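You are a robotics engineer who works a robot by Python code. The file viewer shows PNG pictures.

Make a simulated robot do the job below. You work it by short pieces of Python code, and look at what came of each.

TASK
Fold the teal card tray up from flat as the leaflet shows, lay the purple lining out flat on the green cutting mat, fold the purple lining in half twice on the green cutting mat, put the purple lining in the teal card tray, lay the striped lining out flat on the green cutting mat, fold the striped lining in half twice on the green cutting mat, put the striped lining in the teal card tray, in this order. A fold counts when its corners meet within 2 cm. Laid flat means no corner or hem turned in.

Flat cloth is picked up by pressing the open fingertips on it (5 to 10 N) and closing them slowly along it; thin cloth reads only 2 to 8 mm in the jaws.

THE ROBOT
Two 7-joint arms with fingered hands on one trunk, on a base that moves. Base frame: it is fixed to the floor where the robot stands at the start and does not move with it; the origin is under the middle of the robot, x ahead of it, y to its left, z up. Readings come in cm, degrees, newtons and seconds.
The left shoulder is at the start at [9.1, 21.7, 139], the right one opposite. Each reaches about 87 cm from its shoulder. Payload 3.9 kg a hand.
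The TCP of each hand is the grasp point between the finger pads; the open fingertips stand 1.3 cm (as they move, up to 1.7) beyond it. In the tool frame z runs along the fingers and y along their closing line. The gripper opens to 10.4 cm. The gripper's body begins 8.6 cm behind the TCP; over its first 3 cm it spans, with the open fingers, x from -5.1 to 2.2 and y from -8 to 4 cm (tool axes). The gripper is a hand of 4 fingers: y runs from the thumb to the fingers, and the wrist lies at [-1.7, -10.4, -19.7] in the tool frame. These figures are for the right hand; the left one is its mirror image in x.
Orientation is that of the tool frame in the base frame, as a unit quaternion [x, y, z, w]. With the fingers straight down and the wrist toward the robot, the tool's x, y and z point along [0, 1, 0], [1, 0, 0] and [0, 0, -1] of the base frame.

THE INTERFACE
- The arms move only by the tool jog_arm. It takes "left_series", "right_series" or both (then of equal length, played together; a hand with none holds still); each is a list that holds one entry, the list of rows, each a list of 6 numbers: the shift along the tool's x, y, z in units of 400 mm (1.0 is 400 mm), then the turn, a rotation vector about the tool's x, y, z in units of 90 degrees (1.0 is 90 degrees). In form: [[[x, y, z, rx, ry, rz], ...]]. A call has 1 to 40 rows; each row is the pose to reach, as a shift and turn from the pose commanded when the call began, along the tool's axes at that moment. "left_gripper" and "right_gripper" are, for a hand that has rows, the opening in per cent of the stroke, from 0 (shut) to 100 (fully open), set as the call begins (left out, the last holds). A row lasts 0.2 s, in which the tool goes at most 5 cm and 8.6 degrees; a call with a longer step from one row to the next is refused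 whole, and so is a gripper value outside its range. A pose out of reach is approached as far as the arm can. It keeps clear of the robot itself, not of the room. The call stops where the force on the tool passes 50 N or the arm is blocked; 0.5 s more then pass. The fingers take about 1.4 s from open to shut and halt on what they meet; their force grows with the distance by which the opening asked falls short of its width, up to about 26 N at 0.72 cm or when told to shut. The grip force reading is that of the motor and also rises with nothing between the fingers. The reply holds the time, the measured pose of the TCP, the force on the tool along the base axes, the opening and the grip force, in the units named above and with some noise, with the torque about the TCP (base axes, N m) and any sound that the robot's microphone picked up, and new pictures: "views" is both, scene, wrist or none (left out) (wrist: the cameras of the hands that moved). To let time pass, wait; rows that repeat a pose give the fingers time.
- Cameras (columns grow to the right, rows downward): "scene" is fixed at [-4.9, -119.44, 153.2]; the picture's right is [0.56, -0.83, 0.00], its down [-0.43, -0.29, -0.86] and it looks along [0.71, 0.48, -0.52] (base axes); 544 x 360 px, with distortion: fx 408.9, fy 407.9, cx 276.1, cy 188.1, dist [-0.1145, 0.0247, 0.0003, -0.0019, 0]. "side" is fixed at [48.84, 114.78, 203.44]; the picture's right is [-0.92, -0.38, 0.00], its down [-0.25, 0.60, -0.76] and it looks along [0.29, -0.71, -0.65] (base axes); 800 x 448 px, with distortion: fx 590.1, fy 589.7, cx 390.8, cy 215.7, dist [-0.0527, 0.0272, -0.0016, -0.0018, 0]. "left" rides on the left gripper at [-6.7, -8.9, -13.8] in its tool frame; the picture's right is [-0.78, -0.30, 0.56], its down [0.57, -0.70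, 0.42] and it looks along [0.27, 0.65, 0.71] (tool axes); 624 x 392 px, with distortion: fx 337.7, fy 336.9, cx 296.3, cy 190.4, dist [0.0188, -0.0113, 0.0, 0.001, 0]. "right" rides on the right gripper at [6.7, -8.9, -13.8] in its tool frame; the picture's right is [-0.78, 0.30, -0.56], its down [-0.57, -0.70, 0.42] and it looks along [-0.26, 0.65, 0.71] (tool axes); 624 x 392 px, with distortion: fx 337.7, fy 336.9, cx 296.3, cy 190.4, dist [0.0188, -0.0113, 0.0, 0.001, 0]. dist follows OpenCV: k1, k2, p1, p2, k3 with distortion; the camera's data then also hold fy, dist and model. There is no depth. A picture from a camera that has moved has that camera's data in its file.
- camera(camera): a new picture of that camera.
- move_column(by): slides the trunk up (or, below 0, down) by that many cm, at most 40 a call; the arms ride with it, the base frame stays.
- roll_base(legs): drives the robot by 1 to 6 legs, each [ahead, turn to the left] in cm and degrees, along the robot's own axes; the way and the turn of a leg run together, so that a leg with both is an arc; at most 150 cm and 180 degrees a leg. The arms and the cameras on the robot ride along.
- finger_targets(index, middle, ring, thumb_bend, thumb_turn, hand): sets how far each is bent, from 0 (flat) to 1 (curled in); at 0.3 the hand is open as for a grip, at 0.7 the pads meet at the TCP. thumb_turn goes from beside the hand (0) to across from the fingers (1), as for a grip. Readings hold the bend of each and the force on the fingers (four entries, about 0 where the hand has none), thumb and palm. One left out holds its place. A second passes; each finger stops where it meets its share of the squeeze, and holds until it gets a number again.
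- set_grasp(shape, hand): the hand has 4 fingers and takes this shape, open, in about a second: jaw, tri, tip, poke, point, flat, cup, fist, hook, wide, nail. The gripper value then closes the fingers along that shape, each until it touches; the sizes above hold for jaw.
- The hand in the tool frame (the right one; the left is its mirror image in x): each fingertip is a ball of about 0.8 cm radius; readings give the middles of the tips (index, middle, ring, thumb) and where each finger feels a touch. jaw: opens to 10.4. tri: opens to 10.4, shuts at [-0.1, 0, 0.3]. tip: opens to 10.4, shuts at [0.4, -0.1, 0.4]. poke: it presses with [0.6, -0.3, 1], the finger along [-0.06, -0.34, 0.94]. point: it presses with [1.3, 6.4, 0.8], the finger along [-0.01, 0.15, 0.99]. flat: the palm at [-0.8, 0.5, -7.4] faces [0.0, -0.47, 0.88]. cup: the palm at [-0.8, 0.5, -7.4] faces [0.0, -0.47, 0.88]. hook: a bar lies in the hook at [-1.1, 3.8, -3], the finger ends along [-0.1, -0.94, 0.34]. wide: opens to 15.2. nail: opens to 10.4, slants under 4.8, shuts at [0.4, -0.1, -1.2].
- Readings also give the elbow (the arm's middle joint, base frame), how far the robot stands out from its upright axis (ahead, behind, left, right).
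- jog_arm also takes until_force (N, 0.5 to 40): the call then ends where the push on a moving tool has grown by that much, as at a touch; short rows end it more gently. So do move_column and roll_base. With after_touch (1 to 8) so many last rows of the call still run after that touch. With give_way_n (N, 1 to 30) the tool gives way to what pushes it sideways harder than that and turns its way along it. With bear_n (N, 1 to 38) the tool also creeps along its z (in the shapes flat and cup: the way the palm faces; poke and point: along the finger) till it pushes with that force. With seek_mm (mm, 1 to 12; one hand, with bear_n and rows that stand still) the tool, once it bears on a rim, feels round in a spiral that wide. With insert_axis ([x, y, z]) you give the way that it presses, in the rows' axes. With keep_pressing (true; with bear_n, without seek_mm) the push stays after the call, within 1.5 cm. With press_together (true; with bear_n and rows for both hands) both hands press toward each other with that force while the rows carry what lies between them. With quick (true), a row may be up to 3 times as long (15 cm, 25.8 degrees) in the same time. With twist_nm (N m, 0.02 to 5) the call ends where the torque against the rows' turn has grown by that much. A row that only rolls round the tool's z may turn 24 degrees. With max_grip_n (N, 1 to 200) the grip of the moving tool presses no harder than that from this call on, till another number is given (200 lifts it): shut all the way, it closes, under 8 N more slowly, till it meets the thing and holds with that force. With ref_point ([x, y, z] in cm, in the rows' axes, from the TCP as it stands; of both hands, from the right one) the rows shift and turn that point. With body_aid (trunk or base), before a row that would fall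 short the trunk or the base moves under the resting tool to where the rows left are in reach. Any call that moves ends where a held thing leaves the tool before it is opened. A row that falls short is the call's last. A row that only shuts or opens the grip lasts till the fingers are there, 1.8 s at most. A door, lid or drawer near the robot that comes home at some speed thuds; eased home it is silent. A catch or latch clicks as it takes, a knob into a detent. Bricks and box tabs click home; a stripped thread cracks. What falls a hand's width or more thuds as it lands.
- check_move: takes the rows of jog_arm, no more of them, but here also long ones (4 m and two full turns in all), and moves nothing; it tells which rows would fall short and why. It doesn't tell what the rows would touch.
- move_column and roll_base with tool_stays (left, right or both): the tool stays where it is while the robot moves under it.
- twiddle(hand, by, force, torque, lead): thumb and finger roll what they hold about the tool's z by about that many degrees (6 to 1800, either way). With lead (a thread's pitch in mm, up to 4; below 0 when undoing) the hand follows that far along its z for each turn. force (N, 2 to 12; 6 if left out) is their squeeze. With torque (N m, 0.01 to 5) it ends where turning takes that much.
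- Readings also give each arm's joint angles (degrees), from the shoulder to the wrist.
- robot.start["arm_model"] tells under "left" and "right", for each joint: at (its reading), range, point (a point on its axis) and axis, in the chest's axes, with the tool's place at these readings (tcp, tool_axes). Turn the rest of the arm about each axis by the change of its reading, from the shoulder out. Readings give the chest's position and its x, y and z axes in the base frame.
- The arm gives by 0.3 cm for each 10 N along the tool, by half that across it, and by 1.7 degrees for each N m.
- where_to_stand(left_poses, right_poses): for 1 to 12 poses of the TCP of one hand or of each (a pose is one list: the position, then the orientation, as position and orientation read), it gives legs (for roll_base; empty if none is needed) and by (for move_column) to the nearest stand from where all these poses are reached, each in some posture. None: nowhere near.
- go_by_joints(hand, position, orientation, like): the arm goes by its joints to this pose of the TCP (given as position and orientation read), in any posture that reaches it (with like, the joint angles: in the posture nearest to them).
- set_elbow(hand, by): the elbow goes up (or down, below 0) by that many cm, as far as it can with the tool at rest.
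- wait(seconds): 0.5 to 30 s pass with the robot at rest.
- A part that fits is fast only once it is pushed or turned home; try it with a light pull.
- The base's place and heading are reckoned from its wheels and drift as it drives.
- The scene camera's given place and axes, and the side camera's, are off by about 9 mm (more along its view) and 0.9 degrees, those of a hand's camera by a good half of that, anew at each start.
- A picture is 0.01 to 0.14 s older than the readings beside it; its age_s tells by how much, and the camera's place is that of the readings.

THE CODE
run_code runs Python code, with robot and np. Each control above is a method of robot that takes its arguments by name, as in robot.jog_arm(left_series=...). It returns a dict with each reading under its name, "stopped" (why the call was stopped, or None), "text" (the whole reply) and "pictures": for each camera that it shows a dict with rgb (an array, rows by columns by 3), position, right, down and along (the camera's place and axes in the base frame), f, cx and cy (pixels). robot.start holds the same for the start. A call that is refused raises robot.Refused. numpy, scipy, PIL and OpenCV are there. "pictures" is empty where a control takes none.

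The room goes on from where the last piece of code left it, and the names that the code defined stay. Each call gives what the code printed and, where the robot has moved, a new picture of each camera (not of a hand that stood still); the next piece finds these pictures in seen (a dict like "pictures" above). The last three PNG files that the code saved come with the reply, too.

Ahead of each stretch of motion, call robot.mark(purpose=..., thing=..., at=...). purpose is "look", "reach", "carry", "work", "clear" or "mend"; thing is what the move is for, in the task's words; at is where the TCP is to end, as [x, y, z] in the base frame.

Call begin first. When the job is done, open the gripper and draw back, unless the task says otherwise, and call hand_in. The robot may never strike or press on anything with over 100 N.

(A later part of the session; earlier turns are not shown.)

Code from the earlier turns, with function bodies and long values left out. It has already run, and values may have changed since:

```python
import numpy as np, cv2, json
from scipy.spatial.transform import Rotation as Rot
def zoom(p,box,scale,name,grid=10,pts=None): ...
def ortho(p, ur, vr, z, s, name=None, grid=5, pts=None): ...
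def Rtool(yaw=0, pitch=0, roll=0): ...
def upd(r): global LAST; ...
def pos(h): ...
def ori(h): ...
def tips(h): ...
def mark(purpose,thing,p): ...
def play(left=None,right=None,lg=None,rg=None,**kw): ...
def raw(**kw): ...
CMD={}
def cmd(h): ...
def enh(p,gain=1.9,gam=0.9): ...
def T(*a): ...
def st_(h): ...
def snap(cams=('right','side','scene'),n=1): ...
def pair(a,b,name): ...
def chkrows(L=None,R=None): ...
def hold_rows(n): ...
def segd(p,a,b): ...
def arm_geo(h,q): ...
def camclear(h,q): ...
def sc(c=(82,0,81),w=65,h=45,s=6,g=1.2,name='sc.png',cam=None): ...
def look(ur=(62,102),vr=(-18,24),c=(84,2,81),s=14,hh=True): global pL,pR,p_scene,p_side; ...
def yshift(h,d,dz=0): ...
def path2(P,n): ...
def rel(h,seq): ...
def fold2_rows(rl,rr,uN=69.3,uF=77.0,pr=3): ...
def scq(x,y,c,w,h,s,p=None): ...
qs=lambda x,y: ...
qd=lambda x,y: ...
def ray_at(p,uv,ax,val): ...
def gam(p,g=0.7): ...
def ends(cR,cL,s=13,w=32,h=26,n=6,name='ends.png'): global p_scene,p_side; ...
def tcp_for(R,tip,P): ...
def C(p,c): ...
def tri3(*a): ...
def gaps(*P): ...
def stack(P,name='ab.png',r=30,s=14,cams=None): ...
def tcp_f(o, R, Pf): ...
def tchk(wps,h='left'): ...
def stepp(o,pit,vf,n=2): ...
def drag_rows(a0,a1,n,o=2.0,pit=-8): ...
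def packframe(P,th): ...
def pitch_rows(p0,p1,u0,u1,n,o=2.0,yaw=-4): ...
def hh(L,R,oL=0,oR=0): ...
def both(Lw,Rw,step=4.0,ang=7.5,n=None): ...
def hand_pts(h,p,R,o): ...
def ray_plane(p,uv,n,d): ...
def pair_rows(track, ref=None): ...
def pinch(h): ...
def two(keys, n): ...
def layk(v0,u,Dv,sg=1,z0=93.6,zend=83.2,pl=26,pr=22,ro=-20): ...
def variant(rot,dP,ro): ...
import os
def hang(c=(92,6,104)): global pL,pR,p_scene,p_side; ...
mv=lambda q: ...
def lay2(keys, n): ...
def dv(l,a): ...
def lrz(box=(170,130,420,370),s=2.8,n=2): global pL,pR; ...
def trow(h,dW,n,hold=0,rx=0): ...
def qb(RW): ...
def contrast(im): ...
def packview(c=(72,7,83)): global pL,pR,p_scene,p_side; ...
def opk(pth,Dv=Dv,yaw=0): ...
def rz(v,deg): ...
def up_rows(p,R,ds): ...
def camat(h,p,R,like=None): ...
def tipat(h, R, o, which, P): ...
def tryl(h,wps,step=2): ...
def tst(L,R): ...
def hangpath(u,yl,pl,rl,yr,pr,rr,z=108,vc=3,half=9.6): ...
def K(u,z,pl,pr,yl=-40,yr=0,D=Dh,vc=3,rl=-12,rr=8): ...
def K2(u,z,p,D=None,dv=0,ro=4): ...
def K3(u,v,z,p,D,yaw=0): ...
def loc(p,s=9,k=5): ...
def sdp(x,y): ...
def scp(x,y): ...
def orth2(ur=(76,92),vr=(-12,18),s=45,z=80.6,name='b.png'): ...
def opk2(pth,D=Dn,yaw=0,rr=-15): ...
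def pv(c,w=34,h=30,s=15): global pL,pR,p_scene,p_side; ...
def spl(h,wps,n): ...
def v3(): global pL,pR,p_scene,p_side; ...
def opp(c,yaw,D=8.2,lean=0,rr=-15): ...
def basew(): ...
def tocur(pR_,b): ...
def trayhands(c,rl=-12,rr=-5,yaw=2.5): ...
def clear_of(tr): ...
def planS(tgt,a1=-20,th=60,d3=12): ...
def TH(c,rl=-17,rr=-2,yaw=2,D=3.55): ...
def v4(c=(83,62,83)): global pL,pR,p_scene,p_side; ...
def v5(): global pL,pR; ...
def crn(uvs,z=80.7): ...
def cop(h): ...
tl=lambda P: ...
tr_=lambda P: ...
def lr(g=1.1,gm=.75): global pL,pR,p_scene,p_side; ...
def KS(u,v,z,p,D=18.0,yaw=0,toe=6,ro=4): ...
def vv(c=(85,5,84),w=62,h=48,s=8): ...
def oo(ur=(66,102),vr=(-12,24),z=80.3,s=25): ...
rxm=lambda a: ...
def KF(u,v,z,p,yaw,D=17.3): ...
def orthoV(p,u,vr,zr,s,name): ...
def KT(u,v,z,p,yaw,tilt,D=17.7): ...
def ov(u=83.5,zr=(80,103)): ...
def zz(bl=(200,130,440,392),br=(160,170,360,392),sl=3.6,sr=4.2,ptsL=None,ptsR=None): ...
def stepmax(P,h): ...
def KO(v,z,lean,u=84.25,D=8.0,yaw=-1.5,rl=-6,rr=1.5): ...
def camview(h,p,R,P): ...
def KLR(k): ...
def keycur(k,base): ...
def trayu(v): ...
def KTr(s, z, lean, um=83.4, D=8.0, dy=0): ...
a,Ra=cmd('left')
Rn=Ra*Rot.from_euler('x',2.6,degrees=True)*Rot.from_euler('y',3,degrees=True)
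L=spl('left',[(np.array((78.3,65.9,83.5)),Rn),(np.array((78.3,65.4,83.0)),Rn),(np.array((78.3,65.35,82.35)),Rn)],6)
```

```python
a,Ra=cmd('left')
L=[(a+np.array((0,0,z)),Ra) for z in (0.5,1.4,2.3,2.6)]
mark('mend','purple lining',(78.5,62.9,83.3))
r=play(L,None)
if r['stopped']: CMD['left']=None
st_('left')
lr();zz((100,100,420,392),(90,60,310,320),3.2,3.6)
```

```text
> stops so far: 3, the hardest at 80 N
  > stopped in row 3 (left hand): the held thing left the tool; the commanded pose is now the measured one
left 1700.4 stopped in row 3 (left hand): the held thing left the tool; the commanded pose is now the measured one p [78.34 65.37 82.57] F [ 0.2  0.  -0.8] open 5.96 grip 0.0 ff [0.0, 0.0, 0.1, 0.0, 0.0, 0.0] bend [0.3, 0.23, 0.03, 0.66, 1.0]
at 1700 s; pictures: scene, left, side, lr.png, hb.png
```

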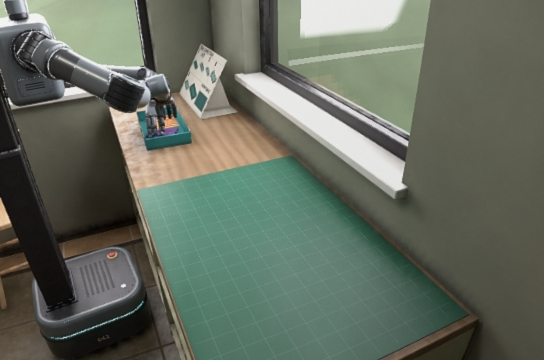

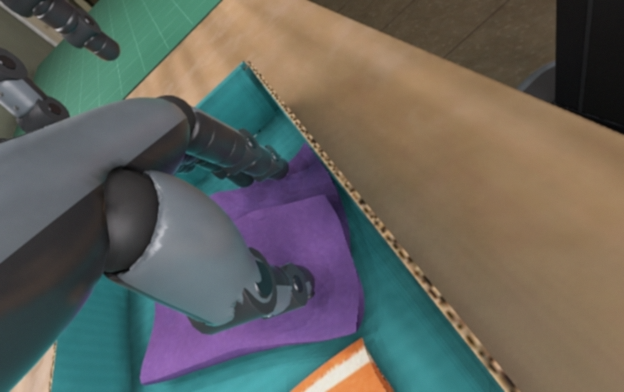

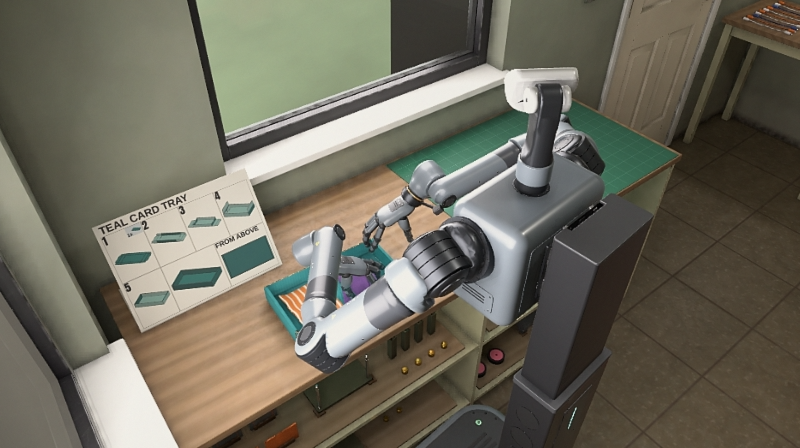

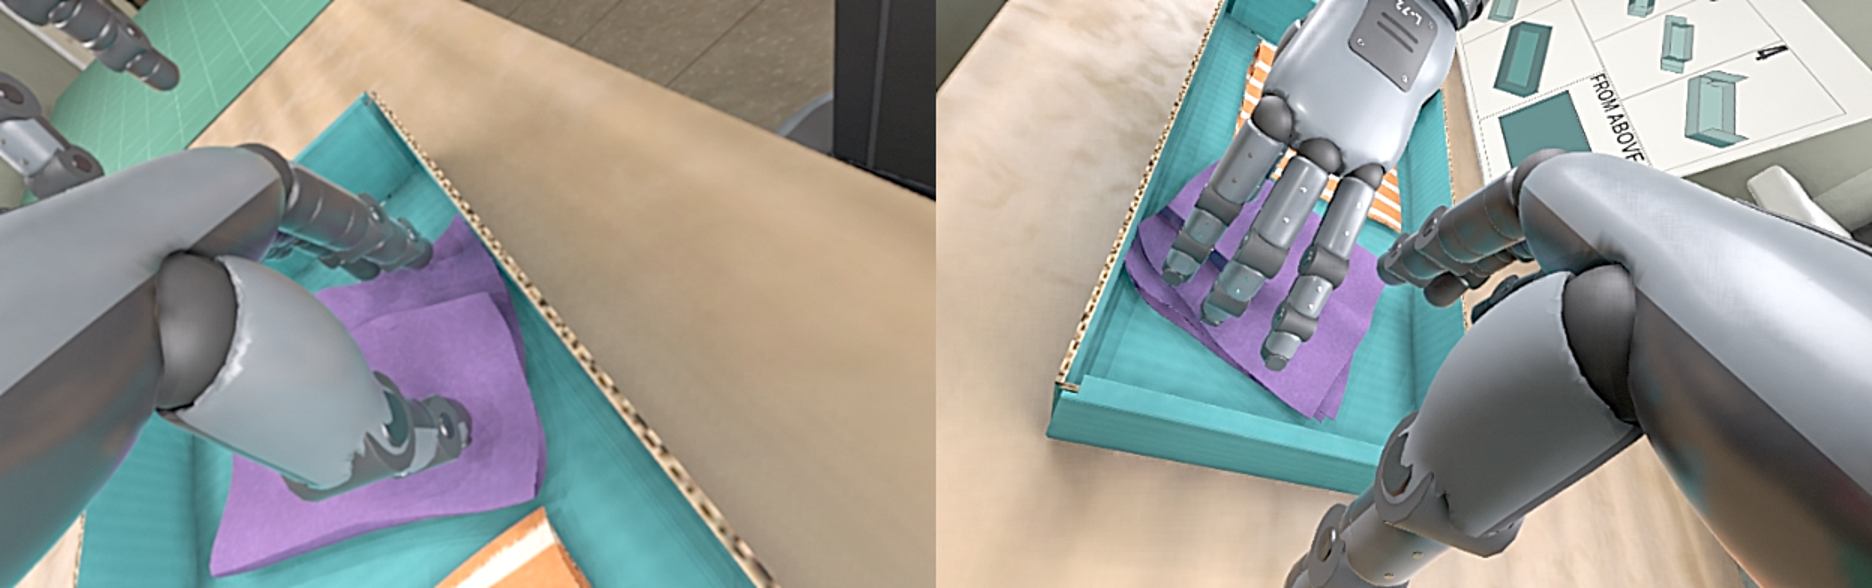

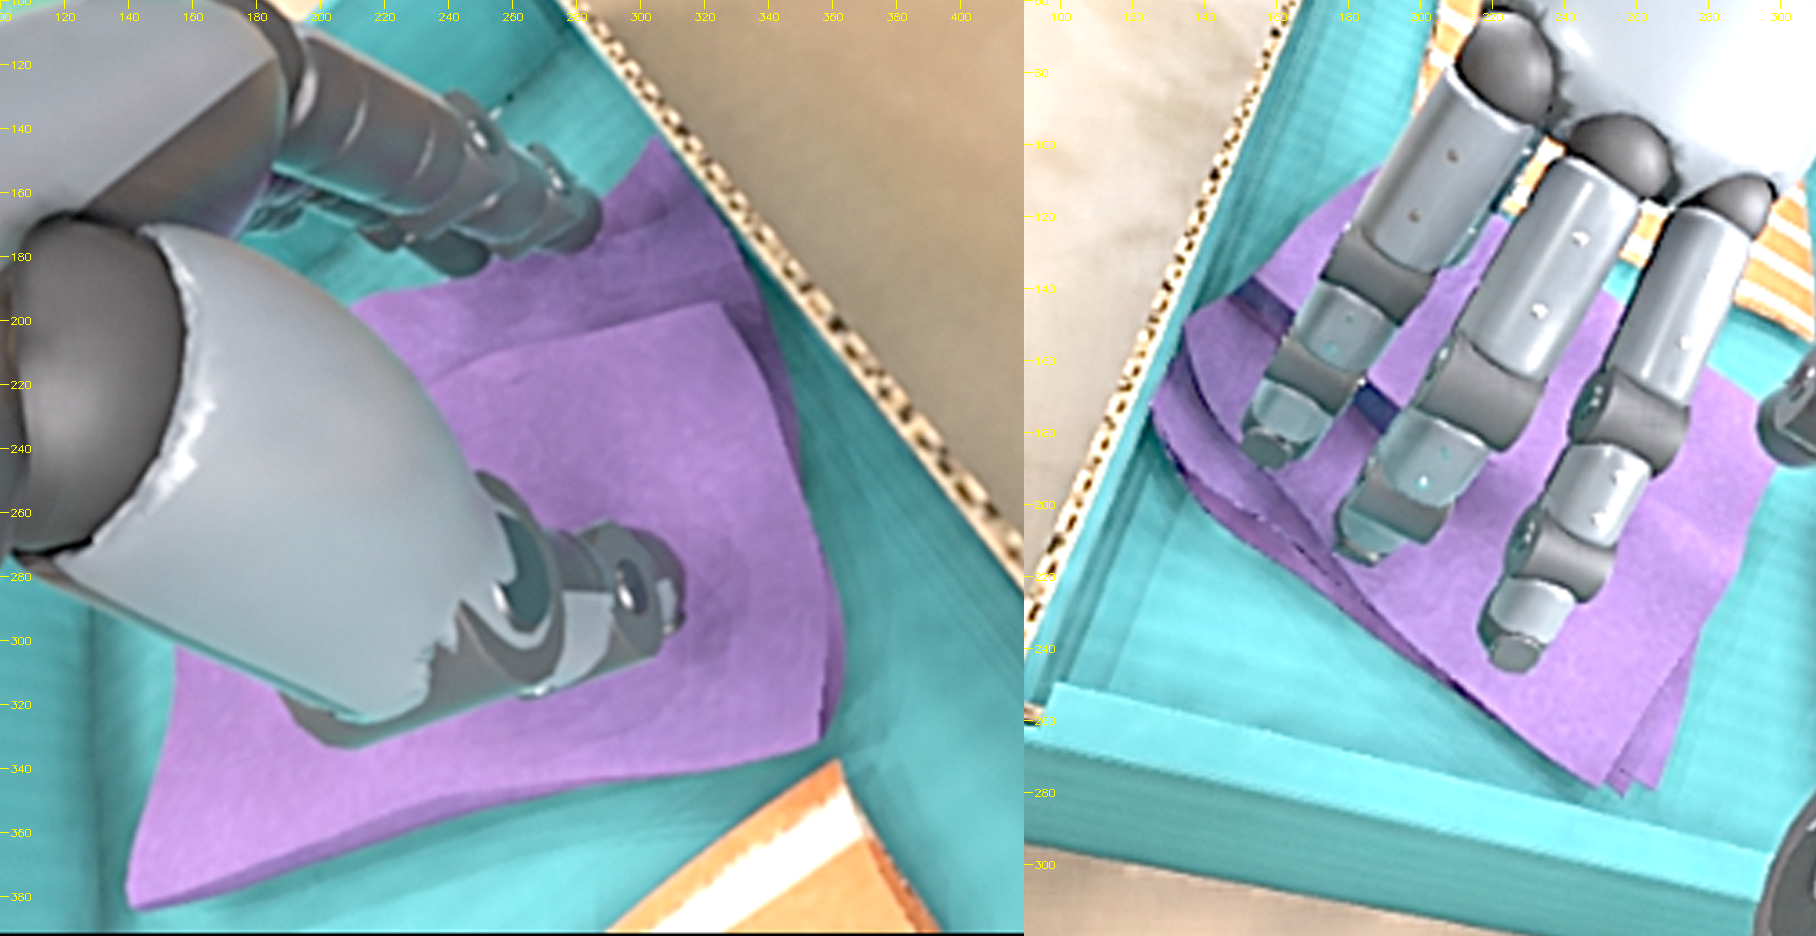

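```python
a,Ra=cmd('left');Rn=Rtool(-119,0.8,-5);e=np.array((78.6,62.8,82.7))
L=[(a+np.array((0,-0.6,0.9)),Ra),(a+np.array((0.05,-1.4,1.6)),Ra*Rot.from_euler('z',2,degrees=True))]
c0=CMD.get('left');CMD['left']=L[-1]
L+=spl('left',[(e+np.array((0,0.2,1.5)),Rtool(-113,1,-4.5)),(e+np.array((0,0,0.7)),Rn),(e,Rn)],6);CMD['left']=c0
print(stepmax(L,'left'),min(hh(L,[cmd('right')]*len(L),4.2,10.4)),hh([(e+np.array((0.5,-1.1,-0.9)),Rn)],[cmd('right')],6.4,10.4))
assert chkrows(L+[(e+np.array((0.5,-1.1,-1.0)),Rn)],None)
r=play(L,None,40,None)
if r['stopped']: CMD['left']=None
st_('left');print(np.round(tips('left'),2))
lr();zz((100,100,420,392),(90,60,310,320),3.2,3.6)
```

```text
(np.float64(1.0816653826391984), np.float64(3.7100651595115712)) (-0.7, 23, 1) [(-0.8, 23, 0)]
  > stops so far: 3, the hardest at 80 N
left 1702.5 None p [78.49 62.88 82.71] F [0.9 0.7 0.5] open 4.12 grip 0.1 ff [0.0, 0.1, 0.0, 0.0, 0.0, 0.1] bend [0.54, 0.54, 0.54, 0.54, 1.0]
[[76.26 60.98 82.39]
 [78.   59.94 82.22]
 [79.77 58.81 82.46]
 [79.86 65.4  82.39]]
at 1702 s; pictures: scene, left, side, lr.png, hb.png
```

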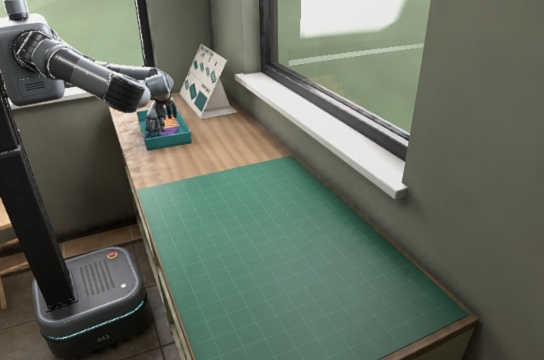

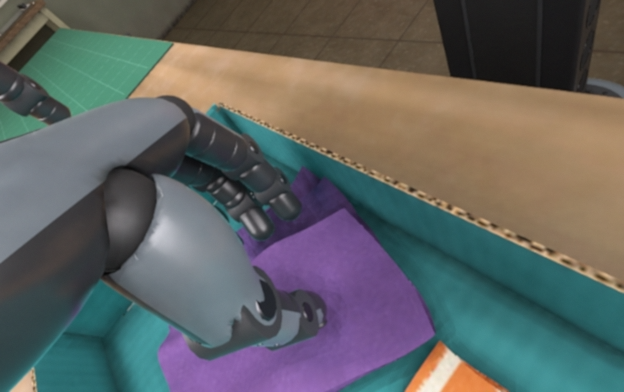

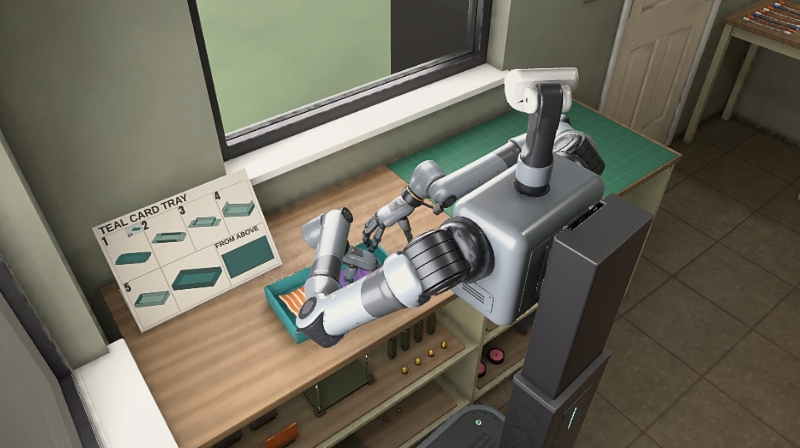

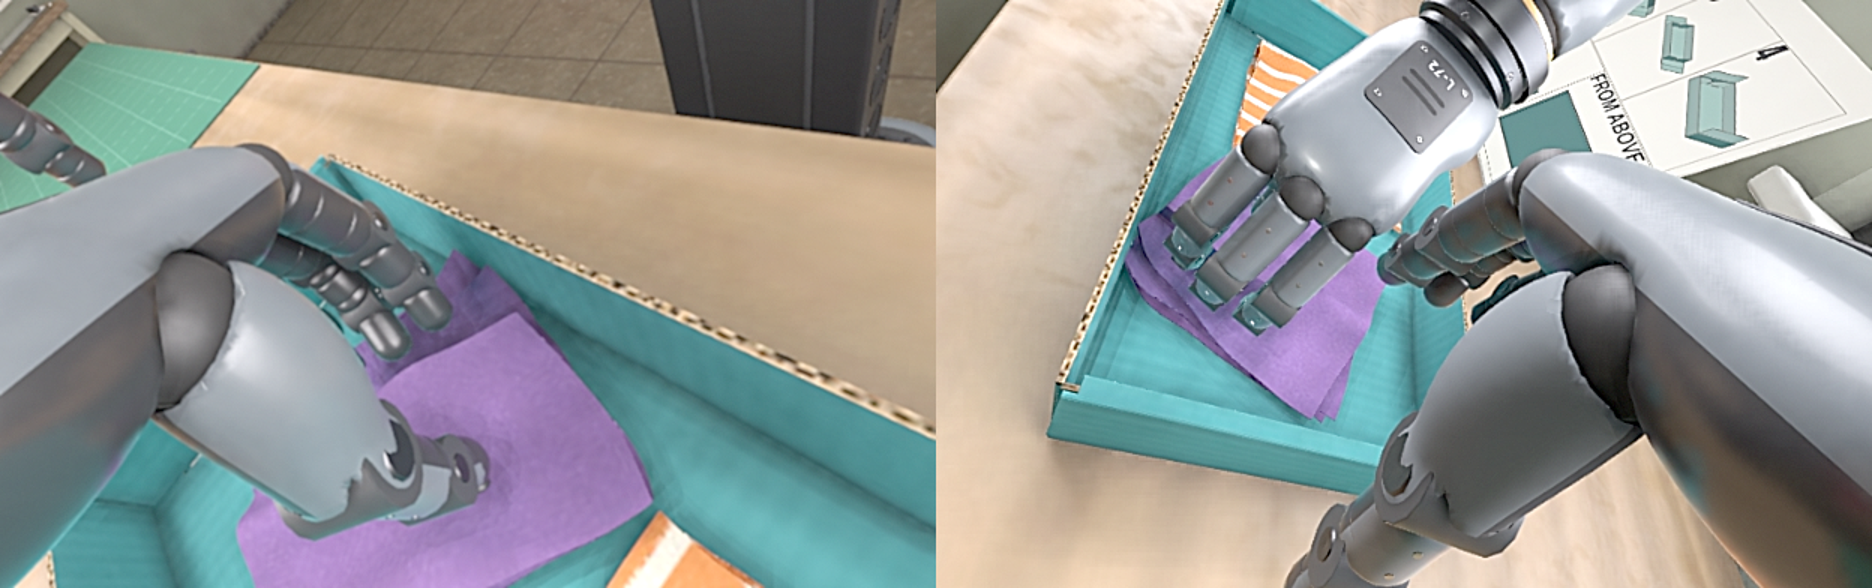

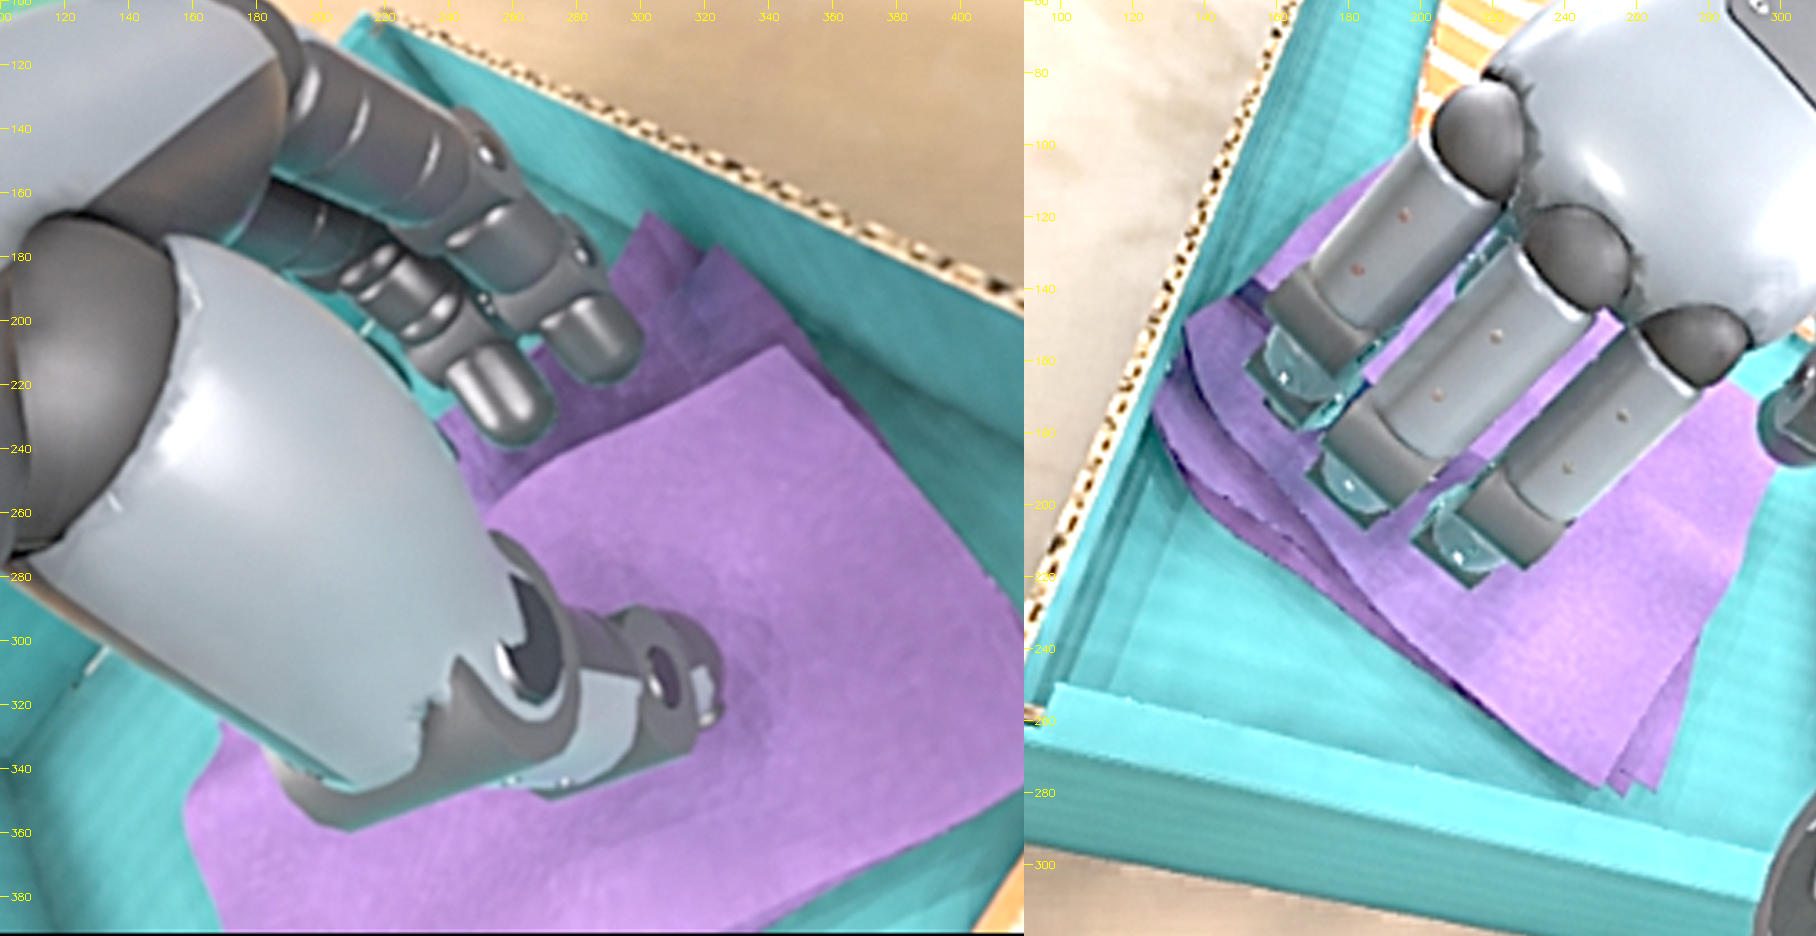

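```python
st_('right')
b,Rb=cmd('right');e=(b+np.array((0.3,-2.6,0.8)),Rb)
R=spl('right',[e],4);print(hh([(pos('left')+np.array((0.5,-1.1,-1)),ori('left'))],[e],6.4,10.4))
mark('clear','purple lining',e[0]);assert chkrows(None,R);play(None,R)
mark('mend','purple lining',pos('left')-np.array((0,0,0.9)))
raw(left_series=trow('left',(0,0,-0.85),2,3),bear_n=5);CMD['left']=None
st_('left');print(cop('left'));print(np.round(tips('left'),2))
lr();zz((100,100,520,392),(110,40,330,300),2.6,3.4)
```

```text
right 1702.5 None p [81.82 51.52 90.81] F [0.4 0.  0.4] open 10.25 grip 0.1 ff [0.0, 0.0, 0.1, 0.0, 0.0, 0.1] bend [0.33, 0.3, 0.3, 0.3, 0.98]
[(1.0, 23, 0)]
  > stops so far: 3, the hardest at 80 N
  > stops so far: 3, the hardest at 80 N
left 1705.1 None p [78.55 62.78 81.8 ] F [0.5 1.5 6.5] open 4.21 grip 0.1 ff [0.0, 0.0, 0.1, 0.0, 0.0, 0.0] bend [0.54, 0.55, 0.54, 0.53, 1.0]
(array([0.5, 1.5, 6.5]), array([ 0.2, -1.5]))
[[76.32 60.89 81.48]
 [78.08 59.83 81.45]
 [79.82 58.71 81.56]
 [80.   65.4  81.55]]
at 1705 s; pictures: scene, right, left, side, lr.png, hb.png
```

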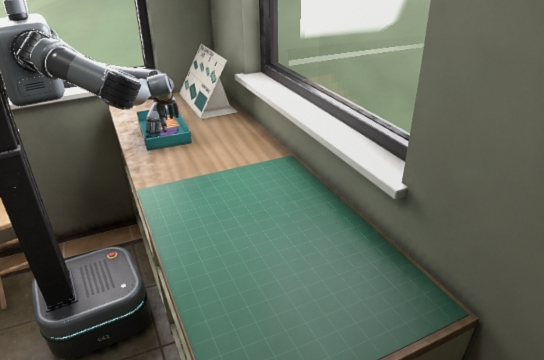

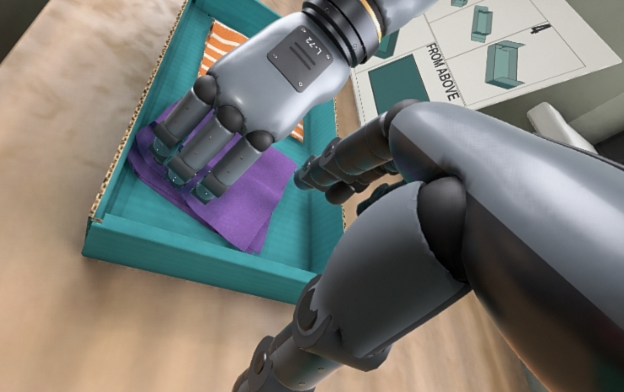

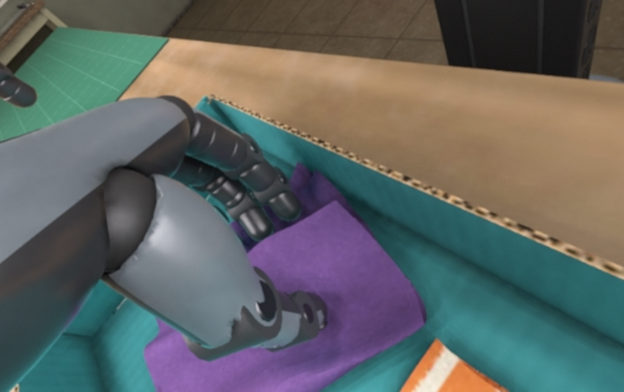

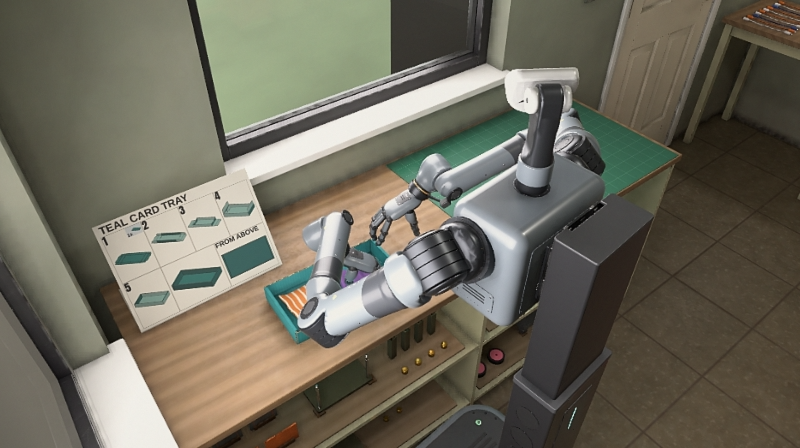

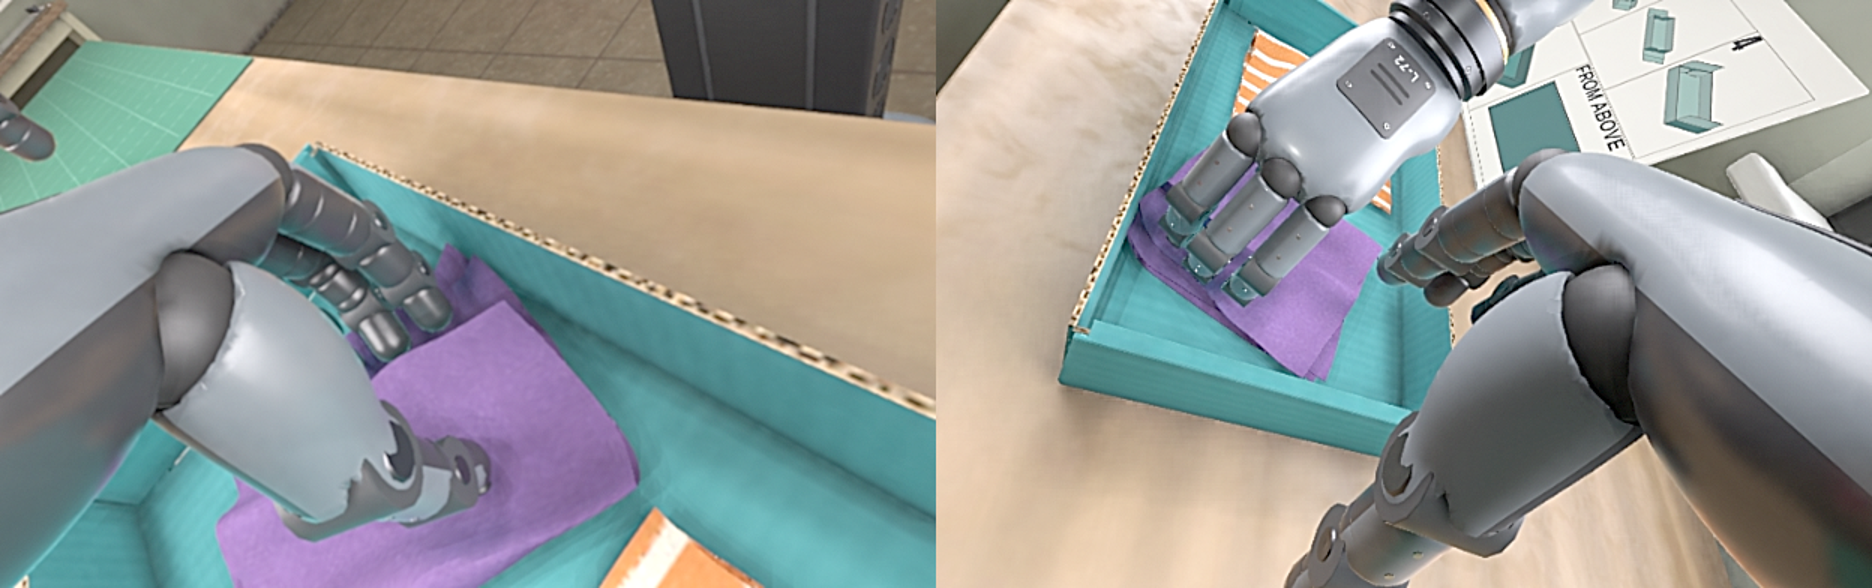

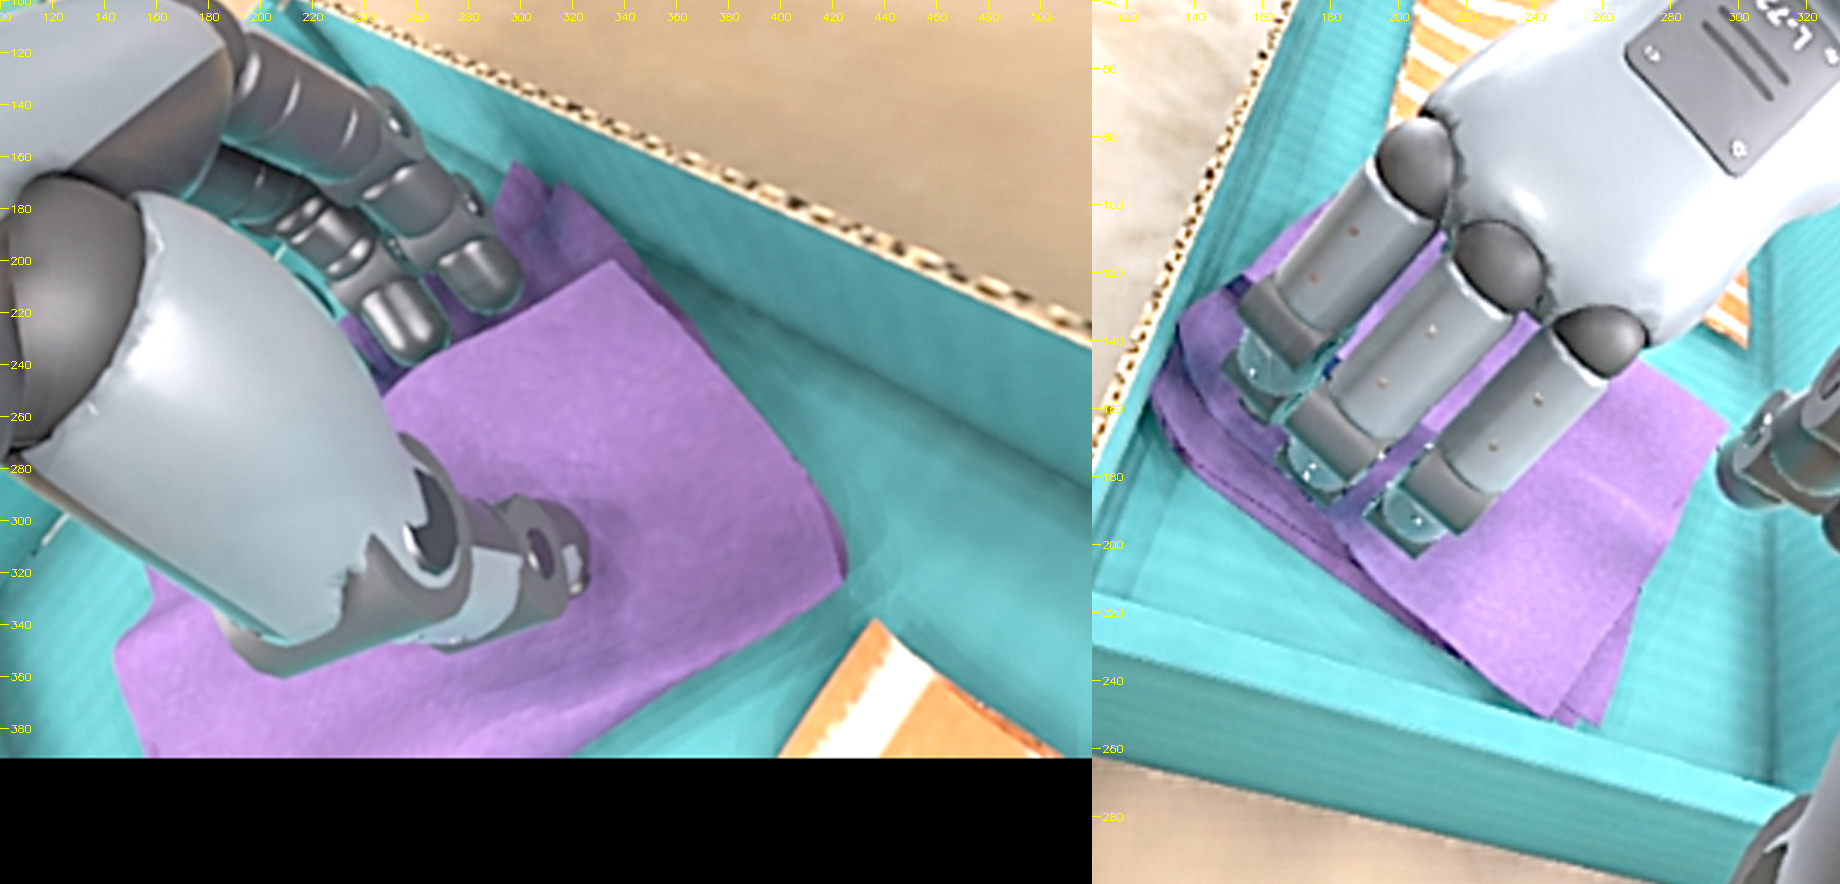

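```python
raw(left_series=trow('left',(0.35,-0.5,0),2,2,rx=-0.35),left_gripper=52.,bear_n=5.5);CMD['left']=None
st_('left');print(cop('left'));print(np.round(tips('left'),2))
lr();zz((100,100,520,392),(110,40,330,300),2.6,3.4)
```

```text
> stops so far: 3, the hardest at 80 N
left 1706.4 None p [78.85 62.19 81.79] F [-1.7 -1.9  4.4] open 4.36 grip 4.8 ff [0.0, 0.0, 0.1, 0.0, 0.1, 0.0] bend [0.53, 0.51, 0.52, 0.58, 1.0]
(array([-1.7, -1.9,  4.4]), array([-0.8, -2.3]))
[[76.5  60.08 81.58]
 [78.18 58.75 81.49]
 [80.01 57.94 81.54]
 [79.87 64.21 81.53]]
at 1707 s; pictures: scene, left, side, lr.png, hb.png
```

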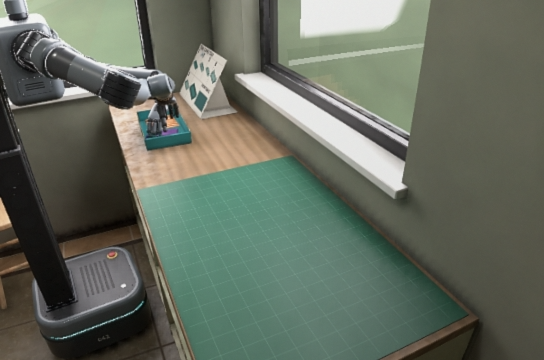

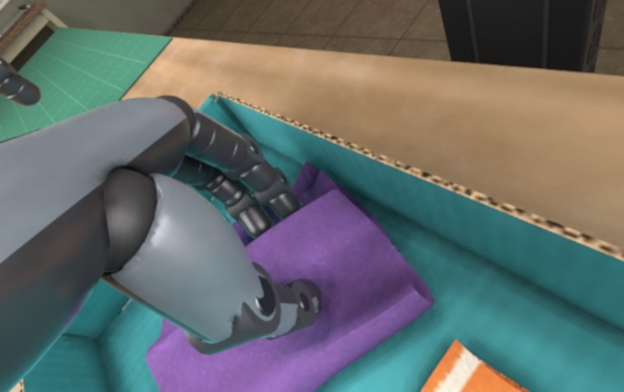

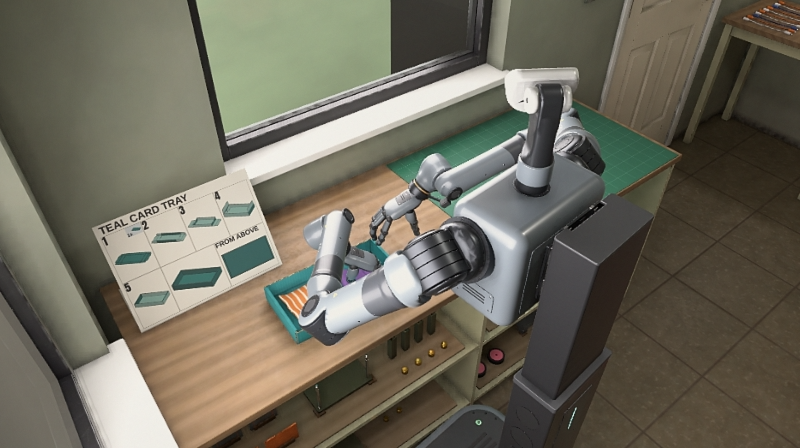

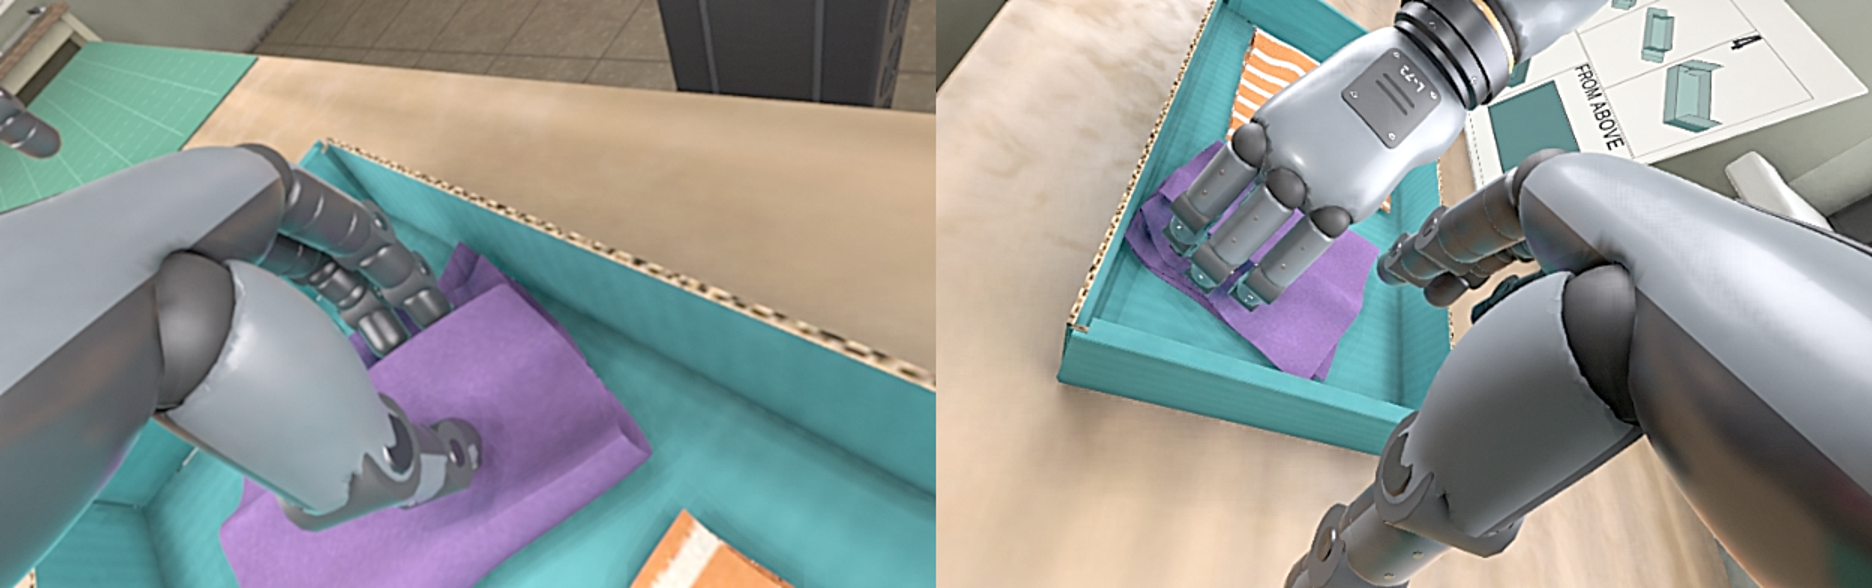

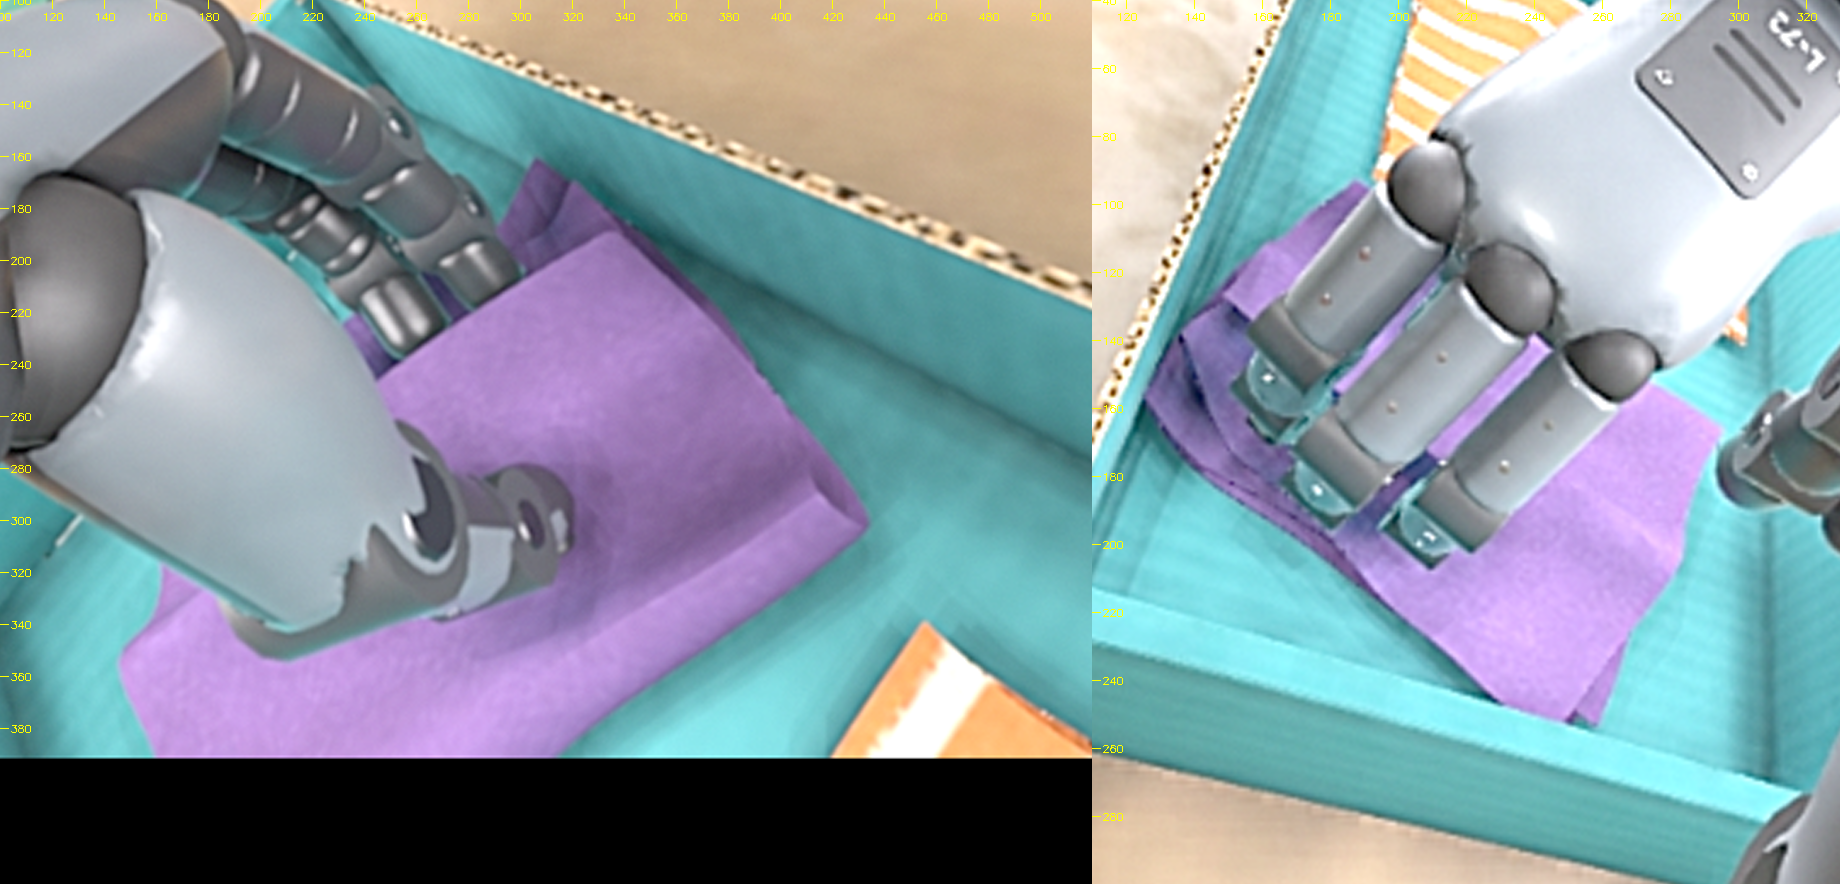

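```python
pR,pL=snap(('right','left'),10)
zoom(gam(enh(pR,1.5),.6),(215,210,290,270),13,'a_.png',10);zoom(gam(enh(pR,1.5),.6),(115,100,190,200),8,'b_.png',10);pair('a_.png','b_.png','z.png');os.remove('a_.png');os.remove('b_.png')
ortho(gam(enh(pR,1.5),.6),(72,92),(51,71),81.2,48,'a_.png',1);ortho(gam(enh(pL,1.5),.6),(72,92),(51,71),81.2,48,'b_.png',1);pair('a_.png','b_.png','o.png');os.remove('a_.png');os.remove('b_.png')
print('top nose',T((pL,(320,169)),(pR,(136,136))),'lower',T((pL,(307,160.5)),(pR,(126,156))))
```

```text
top nose (array([73.9, 61. , 81.9]), array([[ 0.3, -0.3],
       [ 0.3,  0.2]])) lower (array([73.6, 59.3, 81.3]), array([[-0.6,  0.7],
       [-0.6, -0.4]]))
at 1707 s; pictures: z.png, o.png
```

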